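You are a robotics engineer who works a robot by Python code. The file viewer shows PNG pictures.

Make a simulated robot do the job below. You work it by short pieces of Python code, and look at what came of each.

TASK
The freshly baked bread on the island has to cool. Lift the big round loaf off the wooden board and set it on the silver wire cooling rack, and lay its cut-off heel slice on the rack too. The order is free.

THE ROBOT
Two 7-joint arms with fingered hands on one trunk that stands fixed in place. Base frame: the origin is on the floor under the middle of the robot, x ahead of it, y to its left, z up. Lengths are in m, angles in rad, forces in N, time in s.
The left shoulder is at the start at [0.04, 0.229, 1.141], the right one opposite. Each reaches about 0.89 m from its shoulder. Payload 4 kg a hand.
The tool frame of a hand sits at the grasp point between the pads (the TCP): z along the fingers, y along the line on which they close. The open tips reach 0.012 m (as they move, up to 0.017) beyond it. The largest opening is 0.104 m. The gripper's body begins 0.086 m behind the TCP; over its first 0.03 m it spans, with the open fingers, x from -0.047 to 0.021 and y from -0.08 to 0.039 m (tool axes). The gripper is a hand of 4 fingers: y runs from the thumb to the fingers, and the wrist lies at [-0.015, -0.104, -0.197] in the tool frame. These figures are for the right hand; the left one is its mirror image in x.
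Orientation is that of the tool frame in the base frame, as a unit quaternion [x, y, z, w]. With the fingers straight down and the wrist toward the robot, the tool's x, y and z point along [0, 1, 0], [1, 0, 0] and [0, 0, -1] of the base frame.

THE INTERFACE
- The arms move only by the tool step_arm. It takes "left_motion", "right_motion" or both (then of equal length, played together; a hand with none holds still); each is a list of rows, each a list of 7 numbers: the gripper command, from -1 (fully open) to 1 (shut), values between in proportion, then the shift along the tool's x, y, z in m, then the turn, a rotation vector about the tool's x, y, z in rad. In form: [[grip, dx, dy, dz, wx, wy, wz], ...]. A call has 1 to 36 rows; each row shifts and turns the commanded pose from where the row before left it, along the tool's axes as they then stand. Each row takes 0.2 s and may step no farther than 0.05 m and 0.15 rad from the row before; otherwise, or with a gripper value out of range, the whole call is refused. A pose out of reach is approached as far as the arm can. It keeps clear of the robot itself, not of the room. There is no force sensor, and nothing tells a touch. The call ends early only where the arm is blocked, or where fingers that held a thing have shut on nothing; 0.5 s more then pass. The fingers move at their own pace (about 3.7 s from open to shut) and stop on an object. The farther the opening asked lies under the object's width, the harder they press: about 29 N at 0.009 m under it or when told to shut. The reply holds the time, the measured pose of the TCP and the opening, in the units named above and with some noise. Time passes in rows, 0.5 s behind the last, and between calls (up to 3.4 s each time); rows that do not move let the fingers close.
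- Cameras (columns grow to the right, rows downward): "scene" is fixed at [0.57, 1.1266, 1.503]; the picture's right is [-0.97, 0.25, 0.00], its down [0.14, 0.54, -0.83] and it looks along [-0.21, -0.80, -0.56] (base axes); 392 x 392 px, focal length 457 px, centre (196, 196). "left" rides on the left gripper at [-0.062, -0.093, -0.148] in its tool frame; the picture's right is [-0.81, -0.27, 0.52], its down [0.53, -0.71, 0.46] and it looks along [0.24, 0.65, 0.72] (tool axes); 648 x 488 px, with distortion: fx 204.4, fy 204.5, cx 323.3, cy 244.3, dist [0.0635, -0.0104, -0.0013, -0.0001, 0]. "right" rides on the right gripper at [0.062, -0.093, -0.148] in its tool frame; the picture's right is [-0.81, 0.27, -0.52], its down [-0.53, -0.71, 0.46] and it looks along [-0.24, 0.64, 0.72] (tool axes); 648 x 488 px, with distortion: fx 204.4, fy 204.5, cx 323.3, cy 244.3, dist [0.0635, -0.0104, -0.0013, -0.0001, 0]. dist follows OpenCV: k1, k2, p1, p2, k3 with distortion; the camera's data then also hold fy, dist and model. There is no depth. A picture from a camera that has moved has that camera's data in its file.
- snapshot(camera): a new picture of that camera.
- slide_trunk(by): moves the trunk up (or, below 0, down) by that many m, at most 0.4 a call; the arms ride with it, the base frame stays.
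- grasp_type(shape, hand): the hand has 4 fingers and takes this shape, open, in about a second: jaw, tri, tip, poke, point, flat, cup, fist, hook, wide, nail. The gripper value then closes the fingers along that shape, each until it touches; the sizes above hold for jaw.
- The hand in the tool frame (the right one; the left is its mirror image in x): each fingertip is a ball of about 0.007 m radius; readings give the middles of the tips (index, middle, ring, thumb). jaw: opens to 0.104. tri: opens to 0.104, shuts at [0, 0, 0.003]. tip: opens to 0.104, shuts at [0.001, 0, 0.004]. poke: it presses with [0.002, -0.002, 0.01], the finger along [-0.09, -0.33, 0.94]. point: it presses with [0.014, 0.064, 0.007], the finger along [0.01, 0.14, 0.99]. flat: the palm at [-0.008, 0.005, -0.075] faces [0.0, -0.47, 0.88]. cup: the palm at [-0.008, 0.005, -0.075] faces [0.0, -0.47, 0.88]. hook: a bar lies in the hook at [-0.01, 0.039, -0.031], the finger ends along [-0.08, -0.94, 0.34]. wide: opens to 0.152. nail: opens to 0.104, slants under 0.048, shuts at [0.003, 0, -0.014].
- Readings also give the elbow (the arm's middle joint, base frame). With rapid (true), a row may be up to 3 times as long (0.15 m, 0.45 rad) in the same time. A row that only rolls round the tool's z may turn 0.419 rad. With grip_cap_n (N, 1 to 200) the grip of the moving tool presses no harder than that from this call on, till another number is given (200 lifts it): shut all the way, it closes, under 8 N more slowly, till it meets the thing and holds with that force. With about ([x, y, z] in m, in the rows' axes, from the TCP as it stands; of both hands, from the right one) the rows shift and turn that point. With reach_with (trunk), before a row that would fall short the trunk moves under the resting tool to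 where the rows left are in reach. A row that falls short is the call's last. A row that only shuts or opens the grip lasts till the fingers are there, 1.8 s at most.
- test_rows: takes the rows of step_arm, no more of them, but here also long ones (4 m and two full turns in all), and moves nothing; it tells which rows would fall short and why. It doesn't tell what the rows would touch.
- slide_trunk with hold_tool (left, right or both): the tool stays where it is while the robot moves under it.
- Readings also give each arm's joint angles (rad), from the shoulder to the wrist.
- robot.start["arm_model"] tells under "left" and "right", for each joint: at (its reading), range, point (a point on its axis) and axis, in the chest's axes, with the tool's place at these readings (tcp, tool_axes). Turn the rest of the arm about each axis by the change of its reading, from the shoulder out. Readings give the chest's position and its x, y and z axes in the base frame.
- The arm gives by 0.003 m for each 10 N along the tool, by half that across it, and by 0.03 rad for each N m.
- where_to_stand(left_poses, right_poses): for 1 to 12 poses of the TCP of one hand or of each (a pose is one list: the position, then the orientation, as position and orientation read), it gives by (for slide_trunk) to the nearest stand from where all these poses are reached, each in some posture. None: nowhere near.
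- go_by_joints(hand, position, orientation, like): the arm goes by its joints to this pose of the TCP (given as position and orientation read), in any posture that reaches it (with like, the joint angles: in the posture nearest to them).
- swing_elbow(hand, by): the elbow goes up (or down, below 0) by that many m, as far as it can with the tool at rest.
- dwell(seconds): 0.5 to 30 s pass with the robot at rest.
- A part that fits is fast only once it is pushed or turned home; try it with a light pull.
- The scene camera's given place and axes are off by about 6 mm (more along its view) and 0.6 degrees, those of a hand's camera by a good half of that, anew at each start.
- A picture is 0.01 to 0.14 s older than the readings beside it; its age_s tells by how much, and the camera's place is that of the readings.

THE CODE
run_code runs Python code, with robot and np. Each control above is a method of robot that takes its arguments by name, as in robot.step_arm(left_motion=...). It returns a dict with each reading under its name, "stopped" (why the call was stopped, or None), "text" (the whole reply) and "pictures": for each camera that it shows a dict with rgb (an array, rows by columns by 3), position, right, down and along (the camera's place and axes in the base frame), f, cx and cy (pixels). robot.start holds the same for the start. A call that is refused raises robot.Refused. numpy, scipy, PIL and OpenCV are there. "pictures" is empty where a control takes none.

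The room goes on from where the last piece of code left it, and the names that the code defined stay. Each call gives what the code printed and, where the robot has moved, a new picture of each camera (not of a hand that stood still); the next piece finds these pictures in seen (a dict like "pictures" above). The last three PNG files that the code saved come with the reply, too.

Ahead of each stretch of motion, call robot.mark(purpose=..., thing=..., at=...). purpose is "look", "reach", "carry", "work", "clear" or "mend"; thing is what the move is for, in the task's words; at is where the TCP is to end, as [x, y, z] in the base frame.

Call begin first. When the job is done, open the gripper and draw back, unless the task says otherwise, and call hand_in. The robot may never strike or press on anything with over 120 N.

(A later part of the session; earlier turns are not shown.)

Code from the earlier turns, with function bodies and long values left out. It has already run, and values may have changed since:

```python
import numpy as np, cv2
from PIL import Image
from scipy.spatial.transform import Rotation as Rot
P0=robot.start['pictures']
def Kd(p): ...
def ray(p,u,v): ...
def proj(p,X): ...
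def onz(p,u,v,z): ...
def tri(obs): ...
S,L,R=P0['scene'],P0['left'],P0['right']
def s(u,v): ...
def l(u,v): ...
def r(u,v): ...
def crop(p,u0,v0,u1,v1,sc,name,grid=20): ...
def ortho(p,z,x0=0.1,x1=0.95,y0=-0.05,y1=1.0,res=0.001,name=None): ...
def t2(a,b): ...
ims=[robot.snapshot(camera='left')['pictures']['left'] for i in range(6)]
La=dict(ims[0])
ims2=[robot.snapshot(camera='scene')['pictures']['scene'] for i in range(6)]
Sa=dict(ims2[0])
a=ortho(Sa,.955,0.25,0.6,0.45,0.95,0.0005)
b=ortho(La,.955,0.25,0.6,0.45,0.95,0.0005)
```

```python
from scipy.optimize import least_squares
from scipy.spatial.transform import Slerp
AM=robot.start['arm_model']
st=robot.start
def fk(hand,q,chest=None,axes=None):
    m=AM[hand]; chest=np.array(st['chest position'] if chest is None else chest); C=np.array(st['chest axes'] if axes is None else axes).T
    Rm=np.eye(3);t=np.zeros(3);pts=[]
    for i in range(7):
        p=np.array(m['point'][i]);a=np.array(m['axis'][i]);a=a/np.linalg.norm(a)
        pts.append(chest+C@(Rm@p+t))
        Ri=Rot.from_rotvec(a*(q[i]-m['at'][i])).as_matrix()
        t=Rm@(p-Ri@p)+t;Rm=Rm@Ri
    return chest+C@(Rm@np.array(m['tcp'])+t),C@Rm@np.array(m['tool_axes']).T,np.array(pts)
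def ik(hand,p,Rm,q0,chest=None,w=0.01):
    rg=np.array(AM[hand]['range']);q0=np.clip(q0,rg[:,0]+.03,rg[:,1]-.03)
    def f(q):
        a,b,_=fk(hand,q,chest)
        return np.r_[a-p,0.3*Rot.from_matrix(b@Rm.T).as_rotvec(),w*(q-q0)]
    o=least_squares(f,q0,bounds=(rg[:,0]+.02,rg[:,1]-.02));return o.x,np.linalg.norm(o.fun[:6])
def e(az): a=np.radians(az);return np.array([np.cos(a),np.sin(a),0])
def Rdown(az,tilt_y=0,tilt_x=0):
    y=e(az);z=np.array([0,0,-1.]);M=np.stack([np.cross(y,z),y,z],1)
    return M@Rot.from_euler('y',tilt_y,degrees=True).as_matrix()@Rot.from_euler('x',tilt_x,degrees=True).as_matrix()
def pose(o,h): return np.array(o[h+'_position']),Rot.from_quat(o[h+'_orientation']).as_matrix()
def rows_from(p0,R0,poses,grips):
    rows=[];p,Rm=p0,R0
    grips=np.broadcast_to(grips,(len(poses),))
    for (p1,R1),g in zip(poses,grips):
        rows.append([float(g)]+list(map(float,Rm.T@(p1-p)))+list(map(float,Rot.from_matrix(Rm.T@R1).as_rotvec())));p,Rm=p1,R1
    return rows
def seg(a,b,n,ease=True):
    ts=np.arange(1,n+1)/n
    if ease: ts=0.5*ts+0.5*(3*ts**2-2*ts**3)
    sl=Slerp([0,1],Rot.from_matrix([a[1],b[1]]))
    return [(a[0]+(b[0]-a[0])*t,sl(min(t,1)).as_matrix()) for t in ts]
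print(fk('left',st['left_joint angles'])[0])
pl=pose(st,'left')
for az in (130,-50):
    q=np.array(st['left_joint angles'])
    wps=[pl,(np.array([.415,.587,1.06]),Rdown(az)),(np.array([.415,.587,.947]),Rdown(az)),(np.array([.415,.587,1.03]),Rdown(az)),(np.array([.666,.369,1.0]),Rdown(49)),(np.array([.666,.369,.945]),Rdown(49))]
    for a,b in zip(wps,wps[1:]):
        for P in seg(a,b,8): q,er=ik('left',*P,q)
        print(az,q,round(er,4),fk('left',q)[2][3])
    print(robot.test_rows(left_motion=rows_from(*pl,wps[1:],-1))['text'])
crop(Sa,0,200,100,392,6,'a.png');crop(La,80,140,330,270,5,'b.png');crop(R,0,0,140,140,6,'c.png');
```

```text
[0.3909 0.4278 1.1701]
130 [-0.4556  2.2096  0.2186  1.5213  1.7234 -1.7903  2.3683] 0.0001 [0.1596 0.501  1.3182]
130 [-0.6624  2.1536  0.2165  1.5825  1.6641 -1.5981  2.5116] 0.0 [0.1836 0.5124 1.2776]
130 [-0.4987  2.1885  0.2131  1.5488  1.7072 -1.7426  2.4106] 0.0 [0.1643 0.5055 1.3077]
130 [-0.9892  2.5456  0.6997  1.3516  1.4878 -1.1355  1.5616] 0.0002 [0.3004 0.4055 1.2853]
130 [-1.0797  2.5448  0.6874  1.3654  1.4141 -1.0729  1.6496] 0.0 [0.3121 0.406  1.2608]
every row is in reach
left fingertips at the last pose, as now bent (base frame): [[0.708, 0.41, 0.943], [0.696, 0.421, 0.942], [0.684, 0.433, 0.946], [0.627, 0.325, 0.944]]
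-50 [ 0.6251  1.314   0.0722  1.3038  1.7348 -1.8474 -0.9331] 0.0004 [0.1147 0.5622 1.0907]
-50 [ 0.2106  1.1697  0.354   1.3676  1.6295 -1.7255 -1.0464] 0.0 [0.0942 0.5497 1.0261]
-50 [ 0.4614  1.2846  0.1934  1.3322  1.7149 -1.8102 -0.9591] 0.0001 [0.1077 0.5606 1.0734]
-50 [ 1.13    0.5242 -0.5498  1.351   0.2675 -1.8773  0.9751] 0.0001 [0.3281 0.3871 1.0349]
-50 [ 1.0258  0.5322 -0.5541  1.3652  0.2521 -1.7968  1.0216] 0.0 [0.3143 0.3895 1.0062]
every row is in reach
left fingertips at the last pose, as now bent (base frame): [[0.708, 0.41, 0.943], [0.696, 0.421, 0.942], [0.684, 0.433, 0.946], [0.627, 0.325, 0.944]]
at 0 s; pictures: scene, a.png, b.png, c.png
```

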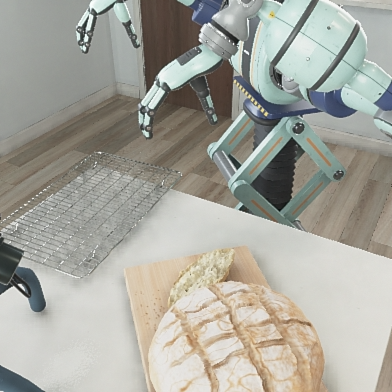

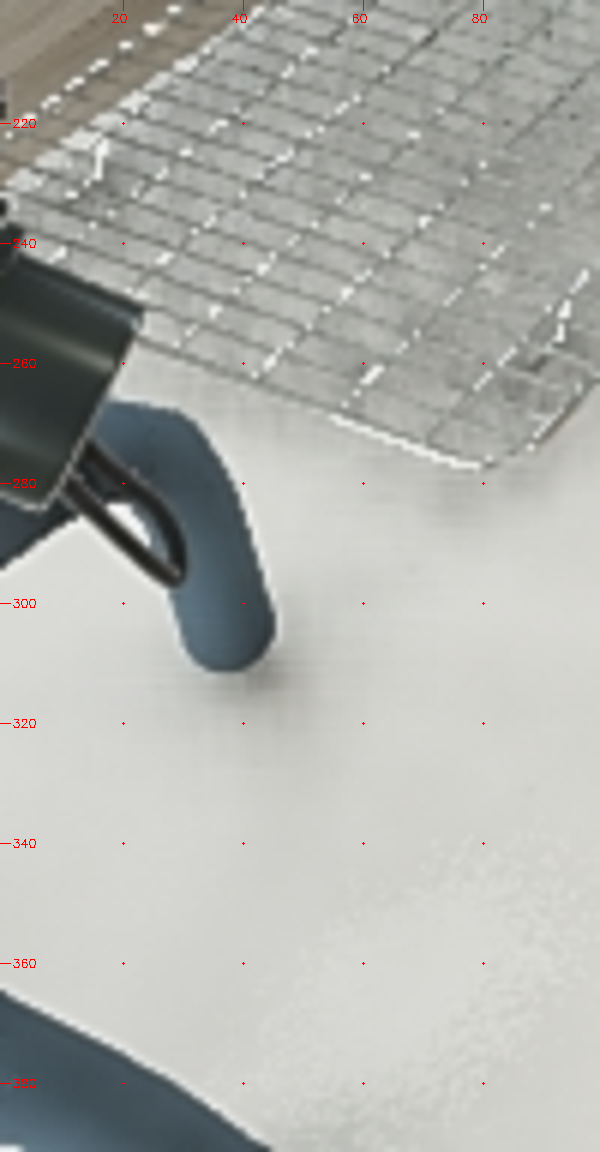

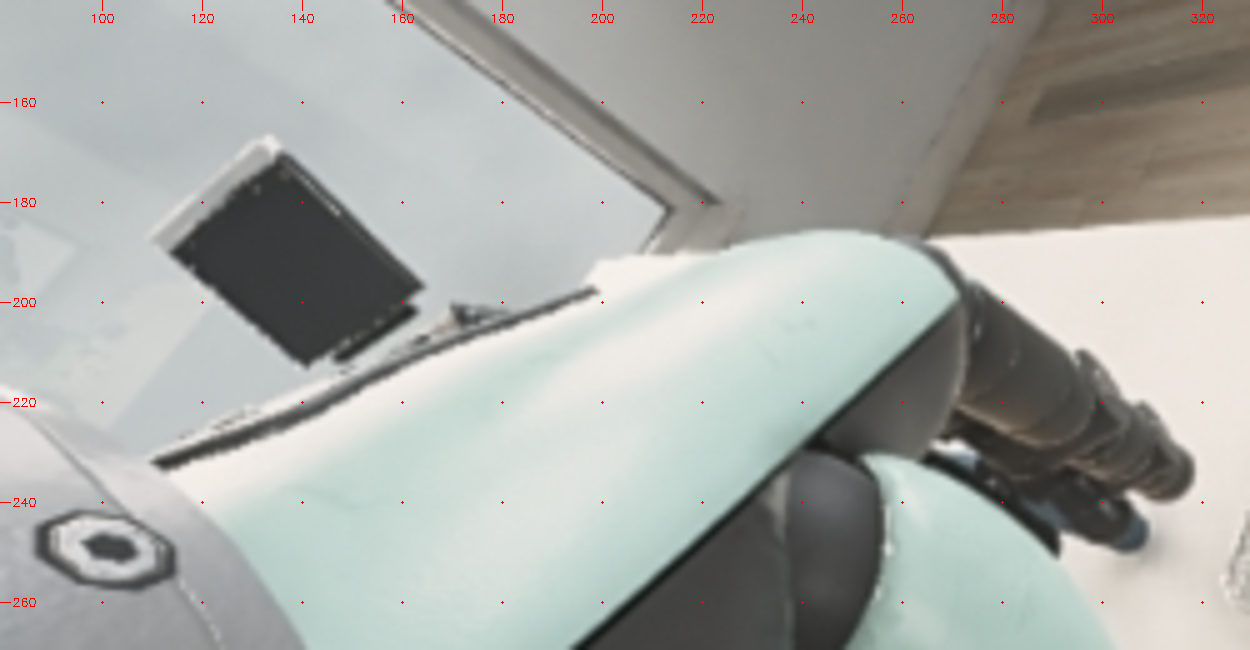

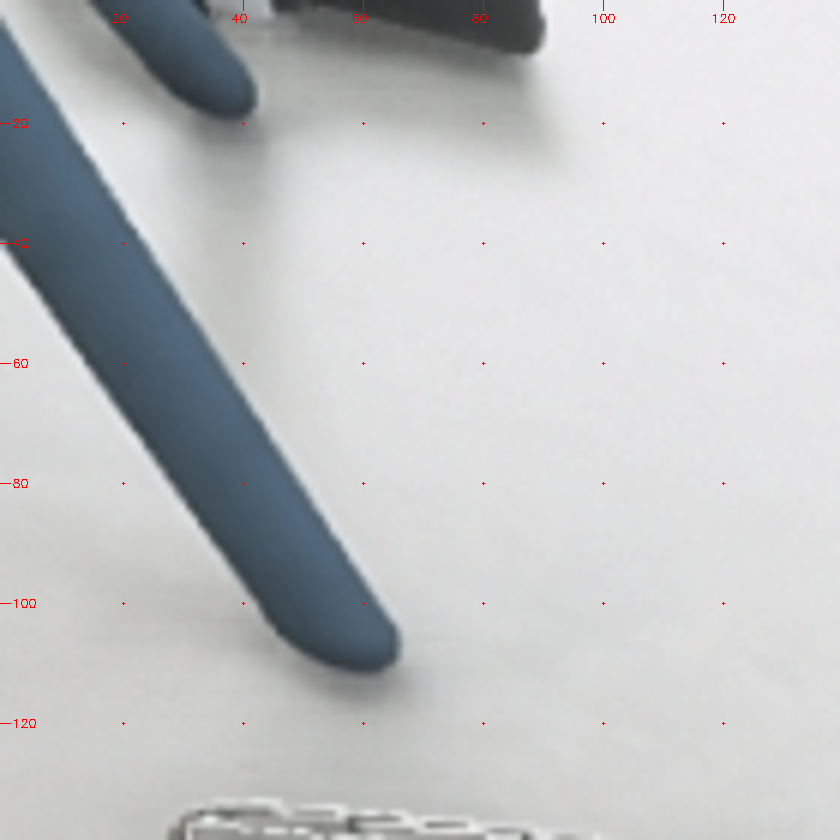

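```python
for h in ('left','right'):
    p,M=pose(st,h); T=p+np.array(st[h+'_fingertips'])@M.T
    print(h,proj(S,T)*3, proj(P0[h],T)*2)
print(tri([(S,5,262),(L,135,190)]))
print(ray(L,135,190),ray(L,170,201),ray(S,5,262),ray(S,30,295),ray(S,25,273),ray(S,0,380))
for z in (0.9,1.0,1.1,1.2,1.3): print(z,onz(S,10,262,z),onz(S,30,295,z),onz(S,25,273,z),onz(S,0,380,z),onz(S,30,392,z),onz(L,135,190,z),onz(R,0,20,z))
print(onz(R,35,14,.91),onz(R,88,5,.905))
crop(L,480,130,600,310,6,'a.png');crop(R,50,240,280,390,5,'b.png');crop(Sa,70,140,200,210,9,'c.png');
```

```text
left [[454.3619 383.2758]
 [458.3459 398.8159]
 [461.3725 407.3993]
 [655.8521 364.372 ]] [[631.119  474.2403]
 [607.0305 491.365 ]
 [578.3829 503.7571]
 [697.5067 714.0554]]
right [[272.5895 152.6593]
 [271.2166 147.9485]
 [268.5111 135.7945]
 [424.9037 138.1005]] [[663.3586 470.2584]
 [686.192  487.5972]
 [714.9365 499.4202]
 [592.3652 704.8454]]
(array([0.6981, 0.7051, 1.2159]), [0.0534, 0.0534])
(array([0.3135, 0.3656, 1.3123]), array([ 0.7894,  0.604 , -0.1099])) (array([0.3135, 0.3656, 1.3123]), array([ 0.793 ,  0.5753, -0.2007])) (array([0.57  , 1.1266, 1.503 ]), array([ 0.1967, -0.7563, -0.6239])) (array([0.57  , 1.1266, 1.503 ]), array([ 0.1589, -0.7127, -0.6832])) (array([0.57  , 1.1266, 1.503 ]), array([ 0.163 , -0.7427, -0.6495])) (array([0.57  , 1.1266, 1.503 ]), array([ 0.2262, -0.5942, -0.7719]))
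0.9 [0.7508 0.398  0.9   ] [0.7102 0.4976 0.9   ] [0.7213 0.4371 0.9   ] [0.7467 0.6624 0.9   ] [0.7033 0.6937 0.9   ] [3.2759 2.6324 0.9   ] [0.799  0.7403 0.9   ]
1.0 [0.7208 0.5189 1.    ] [0.687  0.6019 1.    ] [0.6962 0.5514 1.    ] [0.7174 0.7394 1.    ] [0.6812 0.7655 1.    ] [2.5574 2.0826 1.    ] [0.7052 0.5981 1.    ]
1.1 [0.6908 0.6397 1.1   ] [0.6637 0.7062 1.1   ] [0.6711 0.6658 1.1   ] [0.6881 0.8164 1.1   ] [0.6591 0.8373 1.1   ] [1.8389 1.5328 1.1   ] [0.6114 0.4559 1.1   ]
1.2 [0.6608 0.7605 1.2   ] [0.6405 0.8105 1.2   ] [0.646  0.7801 1.2   ] [0.6588 0.8934 1.2   ] [0.637  0.9091 1.2   ] [1.1204 0.983  1.2   ] [0.5176 0.3137 1.2   ]
1.3 [0.6309 0.8813 1.3   ] [0.6172 0.9148 1.3   ] [0.6209 0.8945 1.3   ] [0.6295 0.9703 1.3   ] [0.6149 0.9809 1.3   ] [0.4019 0.4332 1.3   ] [0.4238 0.1715 1.3   ]
[0.8593 0.7365 0.91  ] [1.0041 0.7664 0.905 ]
at 0 s; pictures: a.png, b.png, c.png
```

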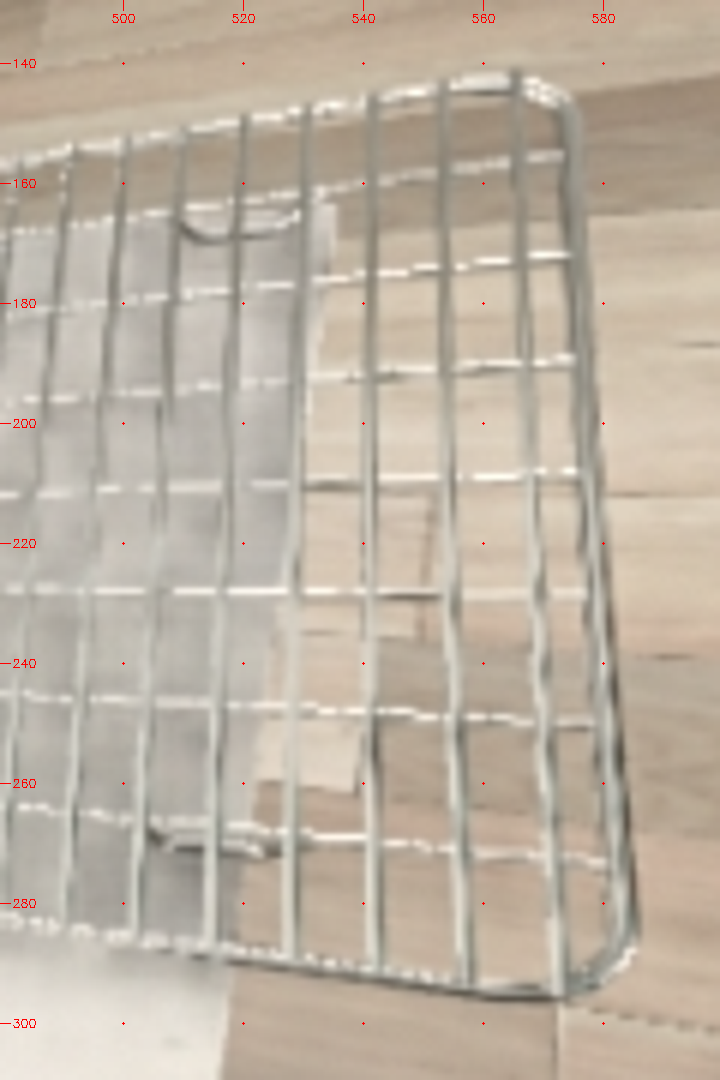

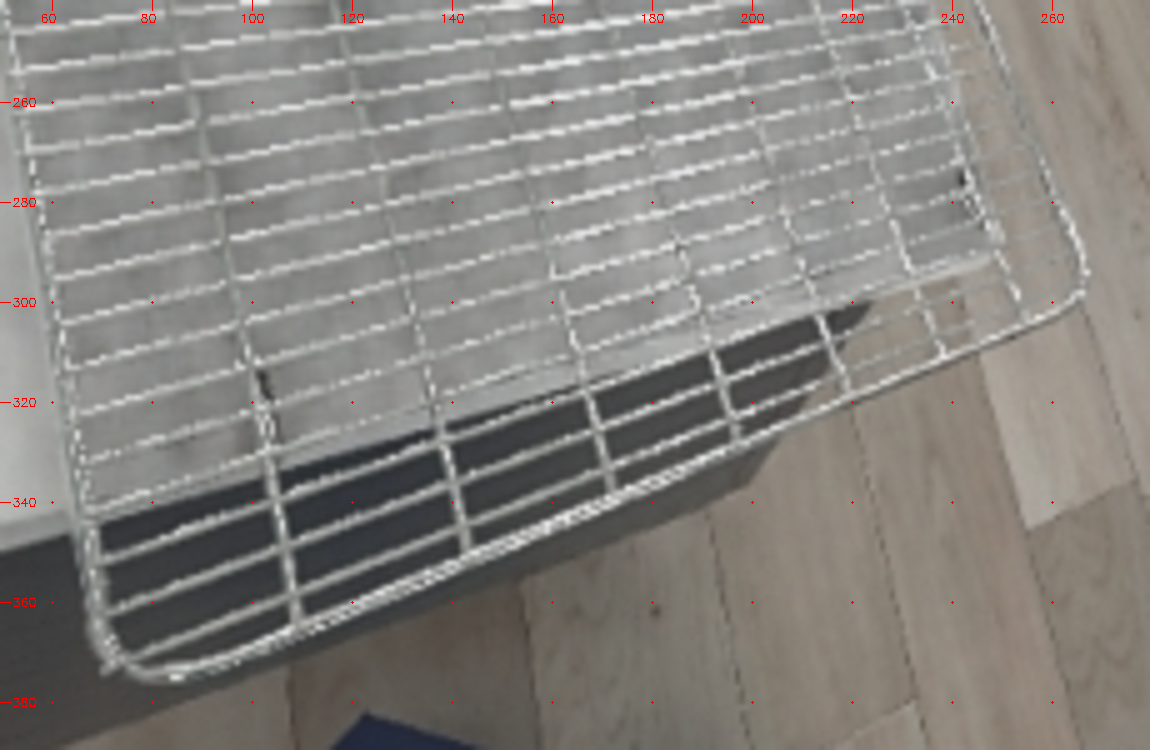

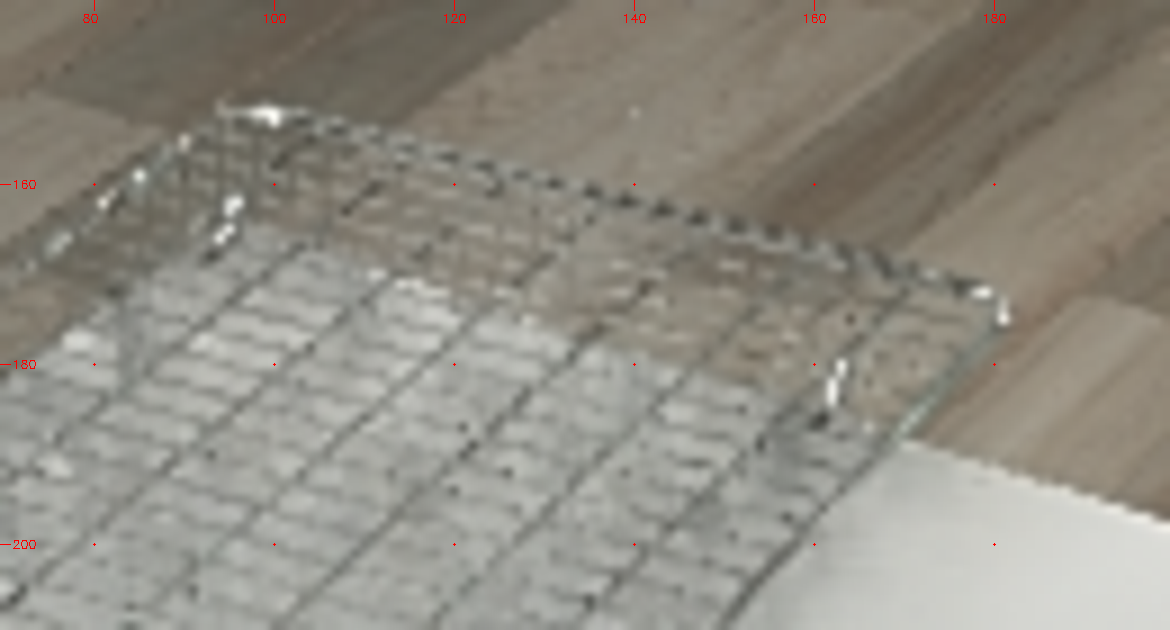

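```python
CMD={'left':pose(st,'left'),'right':pose(st,'right')}
OBS=[]
def show(o):
    print('t',o['time'],'stopped',o['stopped'])
    for h in ('left','right'):
        if h+'_position' not in o: continue
        p,M=pose(o,h)
        print(h,p,'err',p-CMD[h][0],'rot err',Rot.from_matrix(M@CMD[h][1].T).as_rotvec(),'w',o[h+'_gripper_width'],'elbow',o[h+'_elbow'])
        print('   q',o[h+'_joint angles'],'tips',np.array(o[h+'_fingertips']).tolist())
    print('chest',o['chest position'],o['chest axes'][2])
def move(left=None,right=None,gl=None,gr=None,test=False,**kw):
    a={}
    if left is not None: a['left_motion']=rows_from(*CMD['left'],left,gl)
    if right is not None: a['right_motion']=rows_from(*CMD['right'],right,gr)
    if test: 
        o=robot.test_rows(**a);print(o['text']);return o
    o=robot.step_arm(**a,**kw)
    if left is not None: CMD['left']=left[-1]
    if right is not None: CMD['right']=right[-1]
    OBS.append(o);show(o)
    if o['stopped']: print(o['text'])
    return o
tgt=(np.array([.413,.587,1.03]),Rdown(-50))
robot.mark(purpose='reach',thing='heel slice',at=[.413,.587,.946])
o=move(left=seg(CMD['left'],tgt,9),gl=-0.65)
print(o['text'])
```

```text
t 3.0 stopped None
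left [0.4115 0.5872 1.0292] err [-0.0015  0.0002 -0.0008] rot err [ 0.0012  0.0026 -0.0002] w 0.0857 elbow [0.0862, 0.5643, 1.0786]
   q [0.269, 1.321, 0.361, 1.388, 1.77, -1.791, -0.949] tips [[-0.0064, 0.0498, 0.0037], [0.0111, 0.0503, 0.004], [0.0277, 0.0512, -0.0007], [0.0, -0.0515, 0.0033]]
right [0.4783 0.0514 1.1938] err [ 0.0002 -0.0005 -0.0003] rot err [0. 0. 0.] w 0.1037 elbow [0.333, -0.2712, 1.3181]
   q [2.094, 0.208, -1.388, 1.691, -1.686, 1.742, -1.681] tips [[0.0052, 0.0583, 0.0031], [-0.0113, 0.0584, 0.0043], [-0.0279, 0.0588, -0.0003], [0.0002, -0.0586, 0.0019]]
chest [0.0154, -0.0004, 1.1417] [0.0134, 0.0001, 0.9999]
time: 3.0
left_position: [0.4115, 0.5872, 1.0292]
left_orientation: [0.94, 0.342, -0.001, -0.001]
left_gripper_width: 0.0857
left_shape: jaw
left_fingertips: [[-0.0064, 0.0498, 0.0037], [0.0111, 0.0503, 0.004], [0.0277, 0.0512, -0.0007], [0.0, -0.0515, 0.0033]]
left_joint angles: [0.269, 1.321, 0.361, 1.388, 1.77, -1.791, -0.949]
left_elbow: [0.0862, 0.5643, 1.0786]
right_position: [0.4783, 0.0514, 1.1938]
right_orientation: [0.708, 0.706, 0.0, 0.001]
right_gripper_width: 0.1037
right_shape: jaw
right_fingertips: [[0.0052, 0.0583, 0.0031], [-0.0113, 0.0584, 0.0043], [-0.0279, 0.0588, -0.0003], [0.0002, -0.0586, 0.0019]]
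right_joint angles: [2.094, 0.208, -1.388, 1.691, -1.686, 1.742, -1.681]
right_elbow: [0.333, -0.2712, 1.3181]
left joints allow a turn about the tool's z of: [0.524, -4.363]
trunk travel left (down, up): [-0.347, 0.16]
chest position: [0.0154, -0.0004, 1.1417]
chest axes: [[0.9999, -0.0002, -0.0134], [0.0002, 1.0, -0.0001], [0.0134, 0.0001, 0.9999]]
at 3 s; pictures: scene, left
```

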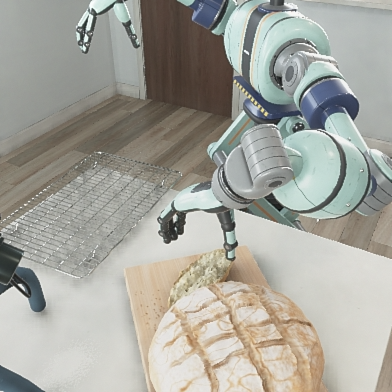

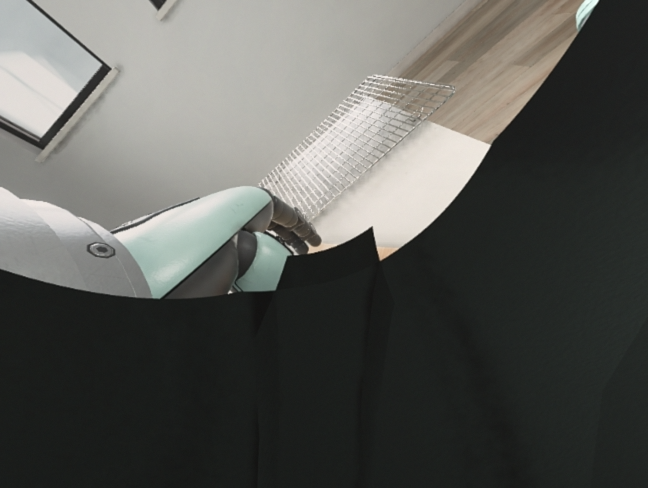

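```python
def avg(cam,n=5):
    ims=[robot.snapshot(camera=cam)['pictures'][cam] for i in range(n)]
    a=dict(ims[0]);a['rgb']=np.mean([i['rgb'] for i in ims],0).astype(np.uint8);return a
S1=avg('scene');L1=seen['left'];o1=OBS[-1]
def tips(o,h):
    p,M=pose(o,h); return p+np.array(o[h+'_fingertips'])@M.T
print(proj(S,tips(o1,'left'))-.5);print(proj(S,tips(st,'left'))-.5);print(proj(S,tips(st,'right'))-.5)
crop(S1,145,200,255,320,9,'a.png',10);crop(Sa,70,10,230,145,7,'b.png',10);
```

```text
[[183.3261 231.1838]
 [176.7206 236.6878]
 [169.9536 239.585 ]
 [233.3872 256.6998]]
[[150.954  127.2586]
 [152.282  132.4386]
 [153.2908 135.2998]
 [218.1174 120.9573]]
[[ 90.3632  50.3864]
 [ 89.9055  48.8162]
 [ 89.0037  44.7648]
 [141.1346  45.5335]]
at 3 s; pictures: a.png, b.png
```

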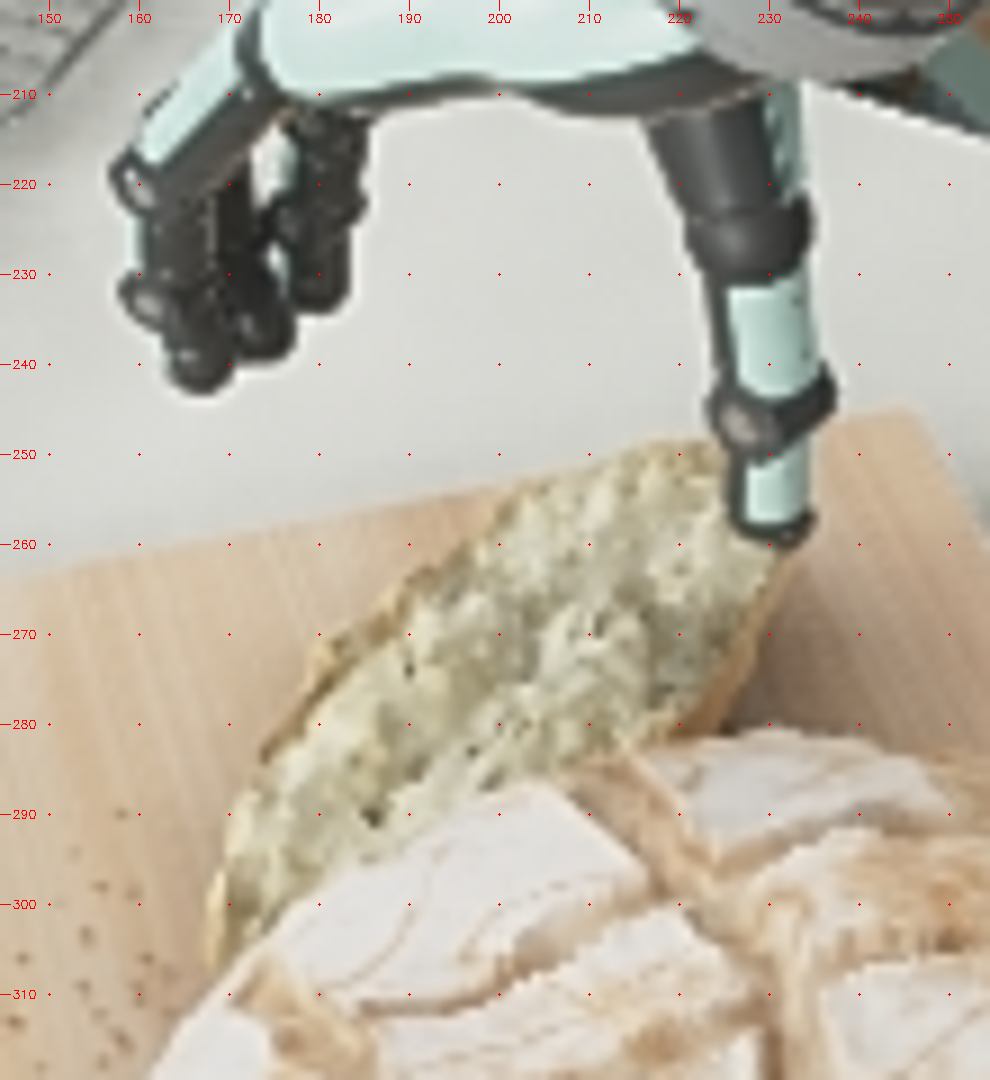

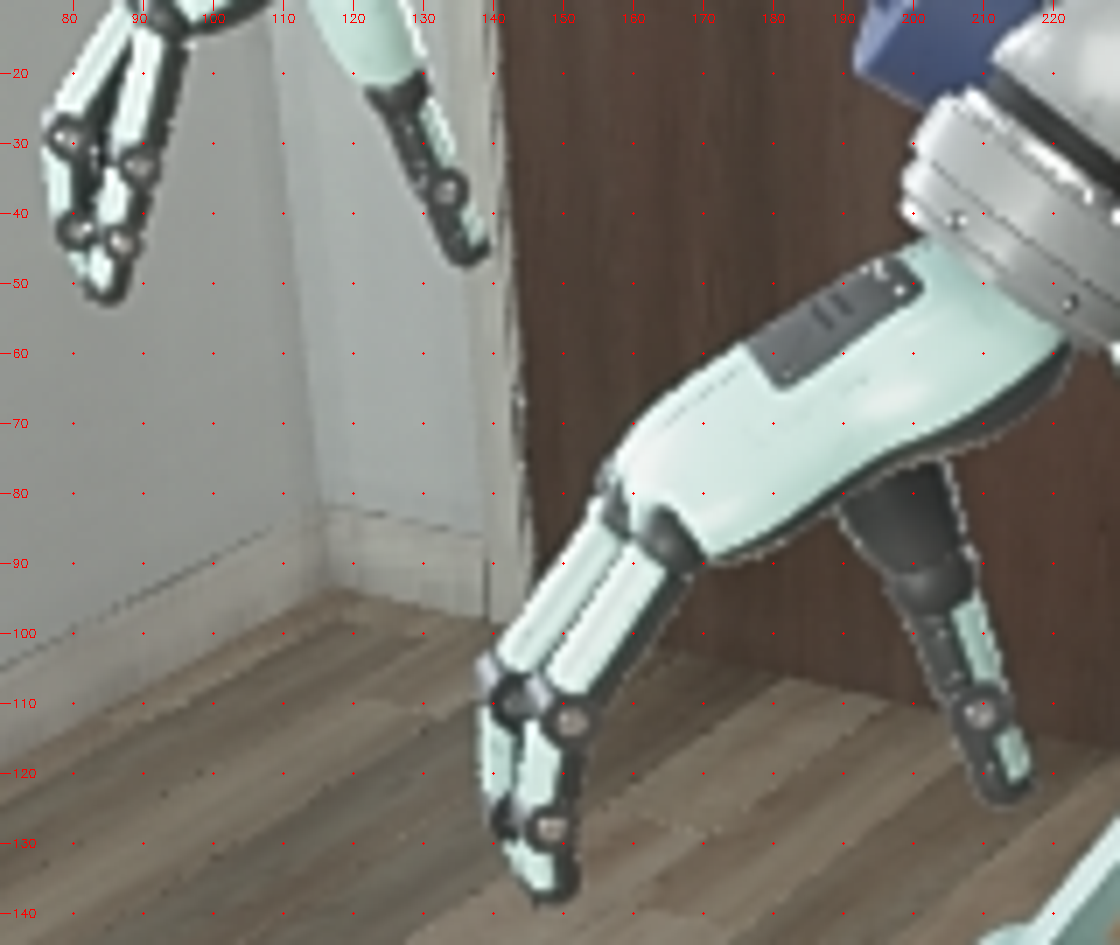

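```python
def corr(p,c):
    M=np.stack([p['right'],p['down'],p['along']],1);q=dict(p)
    q['position']=p['position']+M@c[:3];M2=M@Rot.from_rotvec(c[3:]).as_matrix()
    q['right'],q['down'],q['along']=M2.T;return q
known=[]
for X,uv in zip(tips(o1,'left'),[(179.7,230.5),(173.7,236),(166.8,239.3),(230,256.3)]): known.append((0,S,X,np.array(uv)+.5))
for X,uv in zip(tips(st,'left')[[2,3]],[(148.3,134.5),(213,120.3)]): known.append((0,S,X,np.array(uv)+.5))
for X,uv in zip(tips(st,'right')[[0,3]],[(84.7,50),(136,44.7)]): known.append((0,S,X,np.array(uv)+.5))
s_=lambda u,v:(0,S,u/3,v/3); l_=lambda u,v:(1,L,u/2,v/2); r_=lambda u,v:(2,R,u/2,v/2)
ties={'b1':[s_(374,805),l_(672,569)],'b2':[s_(738,737),l_(776,853)],
 'rnl':[s_(545,520),l_(1165,587),r_(145,745)],'rnr':[s_(292,457),l_(1145,289),r_(532,600)],'rfl':[s_(243,833),l_(654,520),r_(62,273)],
 'rfr':[l_(708,355),r_(417,304)],'isl':[s_(296,493),l_(1072,328),r_(497,585)],'foot':[s_(113,915),r_(115,210)],
 'hole':[(0,S,186.5,290.7),(1,L,295.5,346)]}
def bundle():
    names=list(ties);X0=np.concatenate([tri([t[1:] for t in ties[n]])[0] for n in names])
    sg=np.array([[.005,.005,.008,.008,.008,.008],[.003]*3+[.005]*3,[.003]*3+[.005]*3])
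    def f(x):
        c=x[:18].reshape(3,6);X=x[18:].reshape(-1,3);r=[(c/sg).ravel()]
        for k,p,Xk,uv in known: r.append((proj(corr(p,c[k]),Xk)[0]-uv)/0.7)
        for n,Xi in zip(names,X):
            for k,p,u,v in ties[n]: r.append((proj(corr(p,c[k]),Xi)[0]-[u,v])/0.9)
        return np.concatenate(r)
    o=least_squares(f,np.r_[np.zeros(18),X0],loss='soft_l1',x_scale=0.005)
    print('rms',np.sqrt(np.mean(o.fun**2)));c=o.x[:18].reshape(3,6);print(c)
    PT=dict(zip(names,o.x[18:].reshape(-1,3)))
    for n in names: print(n,PT[n])
    return c,PT
CC,PT=bundle()
Sc,Lc=corr(Sa,CC[0]),corr(La,CC[1])
a=ortho(Sc,.958,0.3,0.55,0.48,0.73,0.0004);b=ortho(Lc,.958,0.3,0.55,0.48,0.73,0.0004)
Image.fromarray(np.hstack([a,b])).save('a.png')
```

```text
rms 0.892242681323492
[[ 0.0014 -0.0009  0.0014 -0.0026  0.0067  0.009 ]
 [ 0.0015  0.0014  0.0026 -0.0007  0.002  -0.0005]
 [ 0.0004 -0.0001 -0.0051  0.0005 -0.0017  0.0017]]
b1 [0.5346 0.5012 0.9262]
b2 [0.2999 0.503  0.9275]
rnl [0.3555 0.2085 0.9262]
rnr [0.5417 0.0449 0.9224]
rfl [0.6082 0.5016 0.9218]
rfr [0.7971 0.3362 0.9298]
isl [0.548  0.0859 0.9113]
foot [0.6876 0.5419 0.9181]
hole [0.4472 0.6131 0.9565]
at 3 s; pictures: a.png
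```

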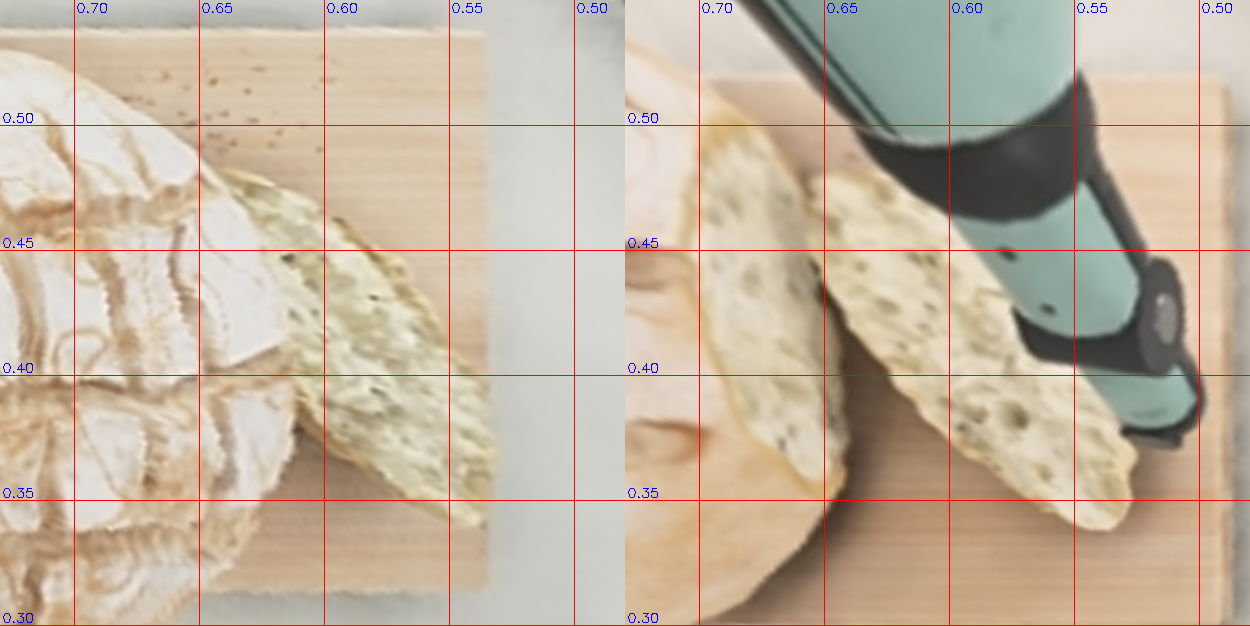

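```python
tgt=(np.array([.4135,.588,.947]),Rdown(-50))
robot.mark(purpose='reach',thing='heel slice',at=list(tgt[0]))
path=seg(CMD['left'],tgt,6)+[tgt]*2
o=move(left=path,gl=[-0.65]*6+[1,1],grip_cap_n=10)
crop(o['pictures']['scene'],145,200,285,320,7,'a.png',10);
```

```text
t 8.8 stopped None
left [0.4139 0.5883 0.9471] err [0.0004 0.0003 0.0001] rot err [ 0.0012  0.0026 -0.0002] w 0.0033 elbow [0.0761, 0.5527, 1.0294]
   q [0.079, 1.19, 0.464, 1.415, 1.672, -1.71, -1.044] tips [[-0.0068, -0.0008, 0.0032], [0.0102, 0.0, 0.0037], [0.0285, 0.0024, 0.0011], [-0.0006, -0.0218, 0.0027]]
right [0.4771 0.0509 1.1943] err [-0.001  -0.001   0.0002] rot err [0. 0. 0.] w 0.1037 elbow [0.333, -0.2712, 1.3181]
   q [2.093, 0.208, -1.388, 1.693, -1.686, 1.742, -1.679] tips [[0.0052, 0.0583, 0.0031], [-0.0113, 0.0584, 0.0043], [-0.0279, 0.0588, -0.0003], [0.0002, -0.0586, 0.0019]]
chest [0.0155, 0.0001, 1.1425] [0.0134, -0.0001, 0.9999]
Traceback (most recent call last):
  File "code10", line 6, in <module>
    crop(o['pictures']['scene'],145,200,285,320,7,'a.png',10);
         ~~~~~~~~~~~~~^^^^^^^^^
KeyError: 'scene'
at 9 s; pictures: scene, left
```

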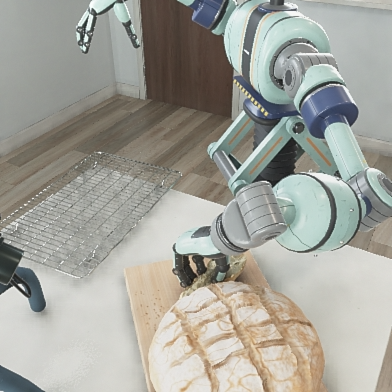

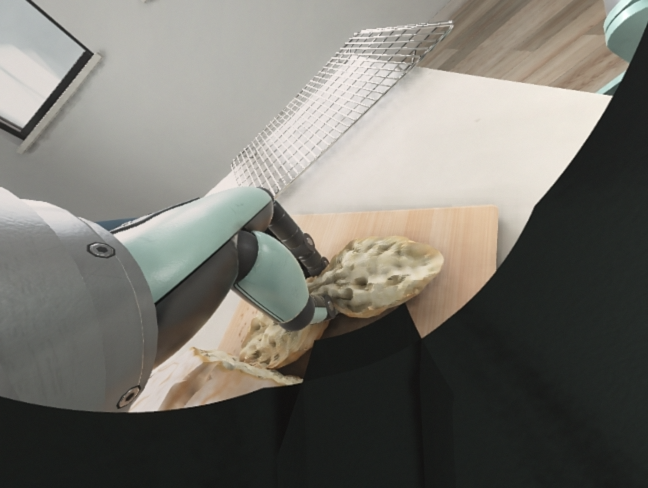

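```python
L2=avg('left');S2=avg('scene');o2=OBS[-1]
crop(L2,150,180,510,420,4,'a.png',20);crop(S2,145,200,285,320,7,'b.png',10);
print(o2['text'])
```

```text
time: 8.8
left_position: [0.4139, 0.5883, 0.9471]
left_orientation: [0.94, 0.342, -0.001, -0.001]
left_gripper_width: 0.0033
left_shape: jaw
left_fingertips: [[-0.0068, -0.0008, 0.0032], [0.0102, 0.0, 0.0037], [0.0285, 0.0024, 0.0011], [-0.0006, -0.0218, 0.0027]]
left_joint angles: [0.079, 1.19, 0.464, 1.415, 1.672, -1.71, -1.044]
left_elbow: [0.0761, 0.5527, 1.0294]
right_position: [0.4771, 0.0509, 1.1943]
right_orientation: [0.708, 0.706, 0.0, 0.001]
right_gripper_width: 0.1037
right_shape: jaw
right_fingertips: [[0.0052, 0.0583, 0.0031], [-0.0113, 0.0584, 0.0043], [-0.0279, 0.0588, -0.0003], [0.0002, -0.0586, 0.0019]]
right_joint angles: [2.093, 0.208, -1.388, 1.693, -1.686, 1.742, -1.679]
right_elbow: [0.333, -0.2712, 1.3181]
left joints allow a turn about the tool's z of: [0.698, -2.443]
trunk travel left (down, up): [-0.347, 0.16]
chest position: [0.0155, 0.0001, 1.1425]
chest axes: [[0.9999, 0.0, -0.0134], [0.0, 1.0, 0.0001], [0.0134, -0.0001, 0.9999]]
at 9 s; pictures: a.png, b.png
```

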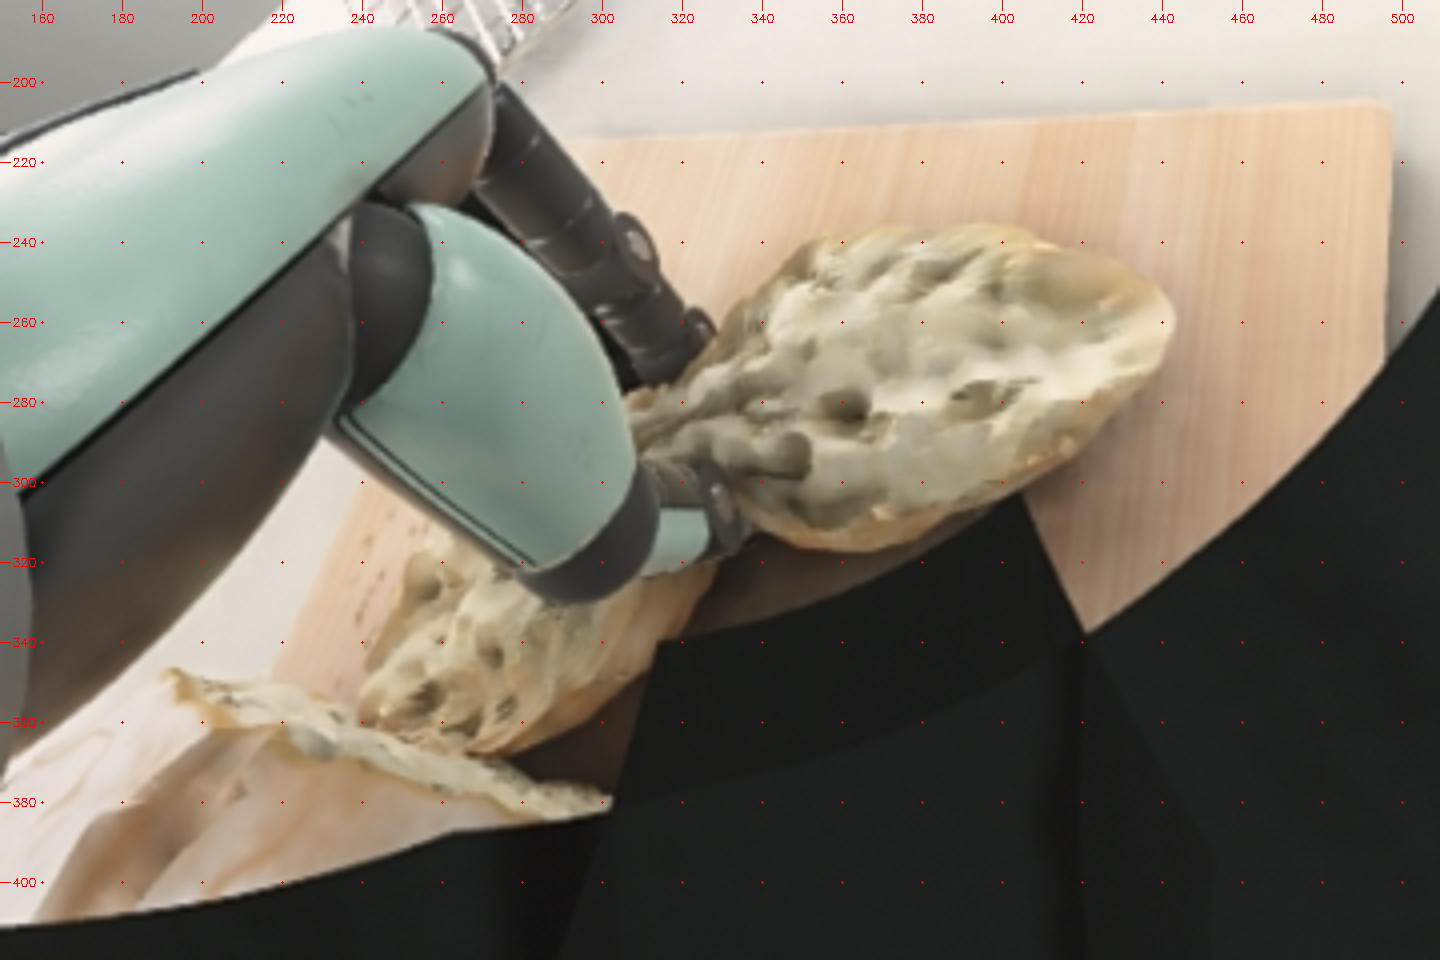

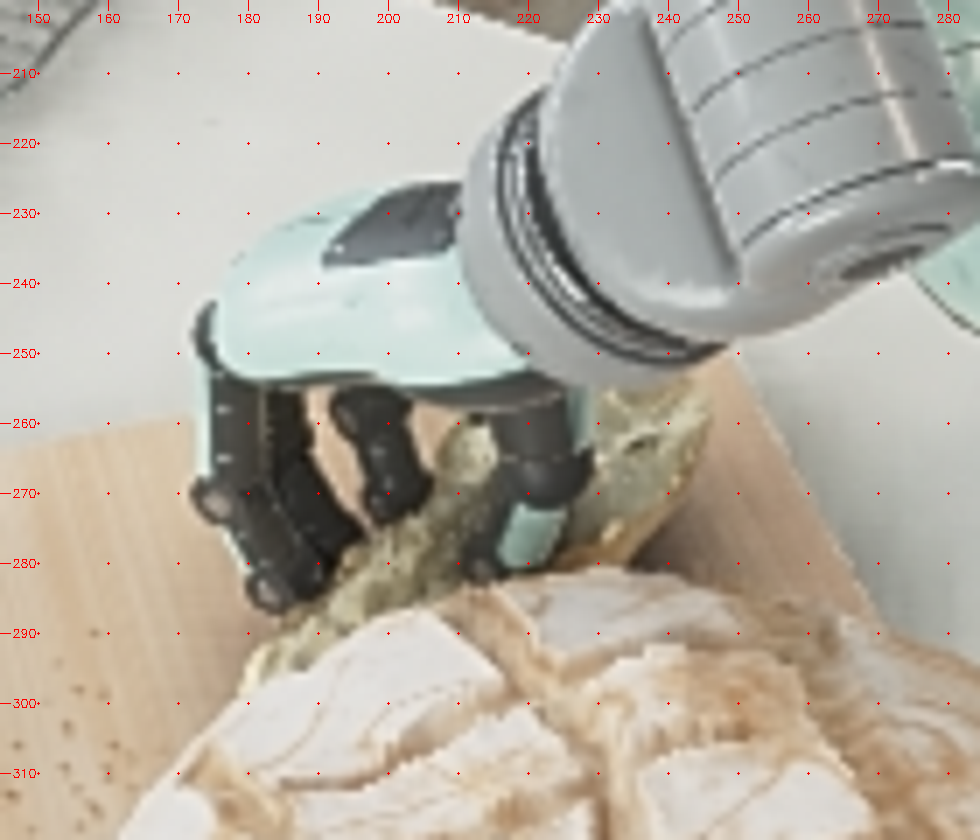

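```python
G=0.35
robot.mark(purpose='mend',thing='heel slice',at=list(CMD['left'][0]))
o=move(left=[CMD['left']],gl=G,grip_cap_n=6)
La2=robot.snapshot(camera='left')['pictures']['left']
crop(La2,150,180,510,420,3,'a.png',20)
if 0.02<o['left_gripper_width']<0.05:
    tgt=(np.array([.425,.565,1.0]),Rdown(-42))
    robot.mark(purpose='carry',thing='heel slice',at=[.668,.378,.945])
    up=(np.array([.4145,.585,.962]),Rdown(-50))
    o=move(left=seg(CMD['left'],up,2,False)+seg(up,tgt,3,False),gl=G)
```

```text
t 10.2 stopped None
left [0.4138 0.5884 0.9467] err [ 0.0003  0.0004 -0.0003] rot err [ 0.0012  0.0026 -0.0002] w 0.0333 elbow [0.0772, 0.5525, 1.0307]
   q [0.077, 1.19, 0.466, 1.415, 1.672, -1.71, -1.042] tips [[-0.0066, 0.0242, 0.0038], [0.0108, 0.024, 0.0038], [0.0267, 0.0253, 0.001], [0.0009, -0.0252, 0.003]]
right [0.4771 0.0511 1.1943] err [-0.001  -0.0008  0.0002] rot err [0. 0. 0.] w 0.1037 elbow [0.333, -0.2712, 1.3181]
   q [2.093, 0.208, -1.388, 1.693, -1.686, 1.742, -1.679] tips [[0.0052, 0.0583, 0.0031], [-0.0113, 0.0584, 0.0043], [-0.0279, 0.0588, -0.0003], [0.0002, -0.0586, 0.0019]]
chest [0.0155, 0.0002, 1.1425] [0.0134, 0.0001, 0.9999]
t 11.6 stopped None
left [0.4245 0.5648 1.0006] err [-0.0005 -0.0002  0.0006] rot err [-0.0002 -0.0045  0.0001] w 0.0336 elbow [0.0764, 0.559, 1.0442]
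   q [0.131, 1.227, 0.483, 1.538, 1.662, -1.696, -0.778] tips [[-0.0066, 0.0242, 0.0038], [0.0108, 0.024, 0.0038], [0.0267, 0.0253, 0.001], [0.0009, -0.0252, 0.003]]
right [0.477  0.0508 1.1943] err [-0.0011 -0.0011  0.0002] rot err [0. 0. 0.] w 0.1037 elbow [0.333, -0.2712, 1.3181]
   q [2.093, 0.208, -1.388, 1.693, -1.686, 1.742, -1.679] tips [[0.0052, 0.0583, 0.0031], [-0.0113, 0.0584, 0.0043], [-0.0279, 0.0588, -0.0003], [0.0002, -0.0586, 0.0019]]
chest [0.0155, 0.0001, 1.1425] [0.0134, -0.0001, 0.9999]
at 12 s; pictures: scene, left, a.png
```

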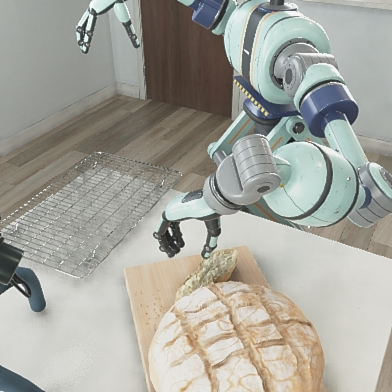

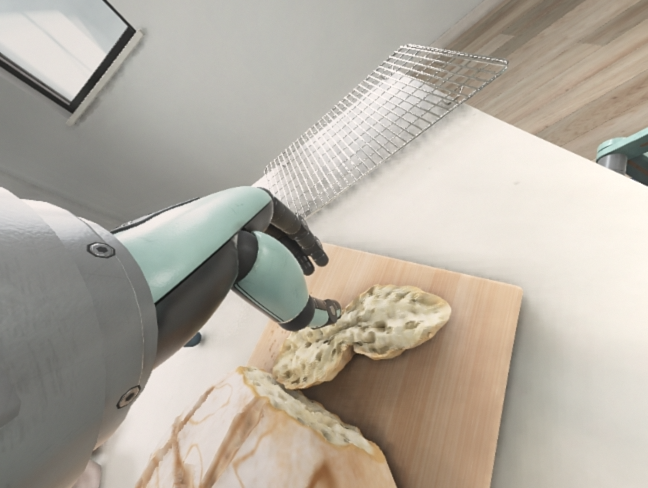

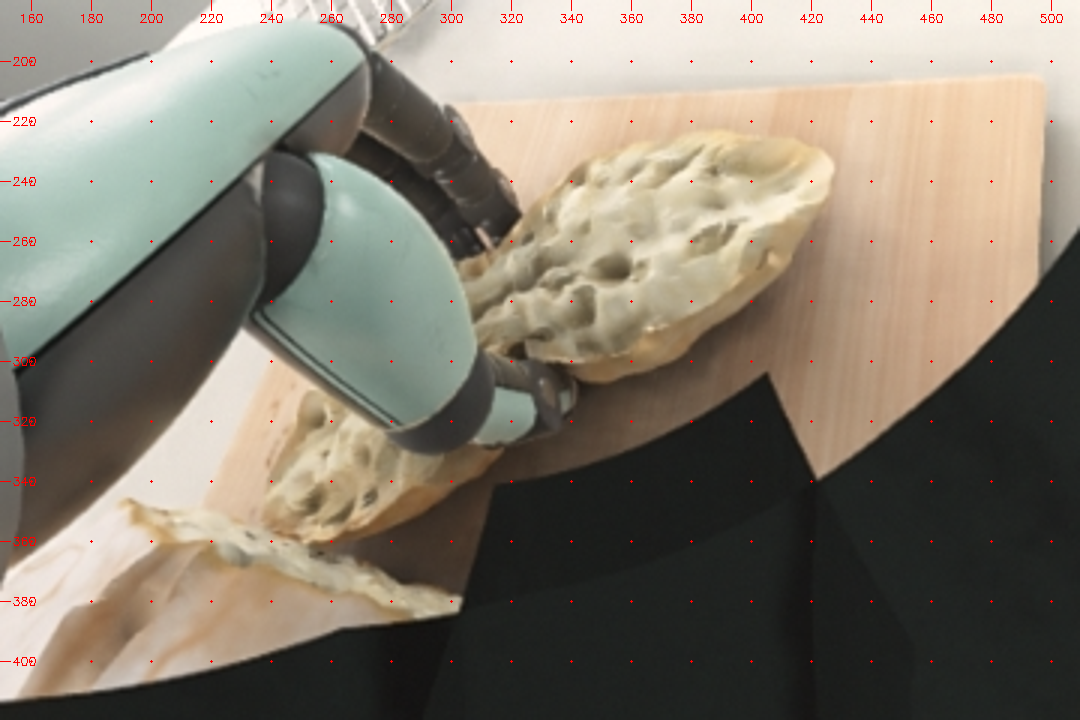

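```python
L3=avg('left');S3=avg('scene');o3=OBS[-1]
crop(L3,220,240,480,470,5,'a.png',20);crop(S3,145,200,285,320,7,'b.png',10);
Sc,Lc=corr(S3,CC[0]),corr(L3,CC[1])
a=ortho(Sc,.956,0.3,0.55,0.48,0.73,0.0004);b=ortho(Lc,.956,0.3,0.55,0.48,0.73,0.0004)
Image.fromarray(np.hstack([a,b])).save('c.png')
print(L3['position'])
```

```text
[0.3137 0.5803 1.1482]
at 12 s; pictures: a.png, b.png, c.png
```

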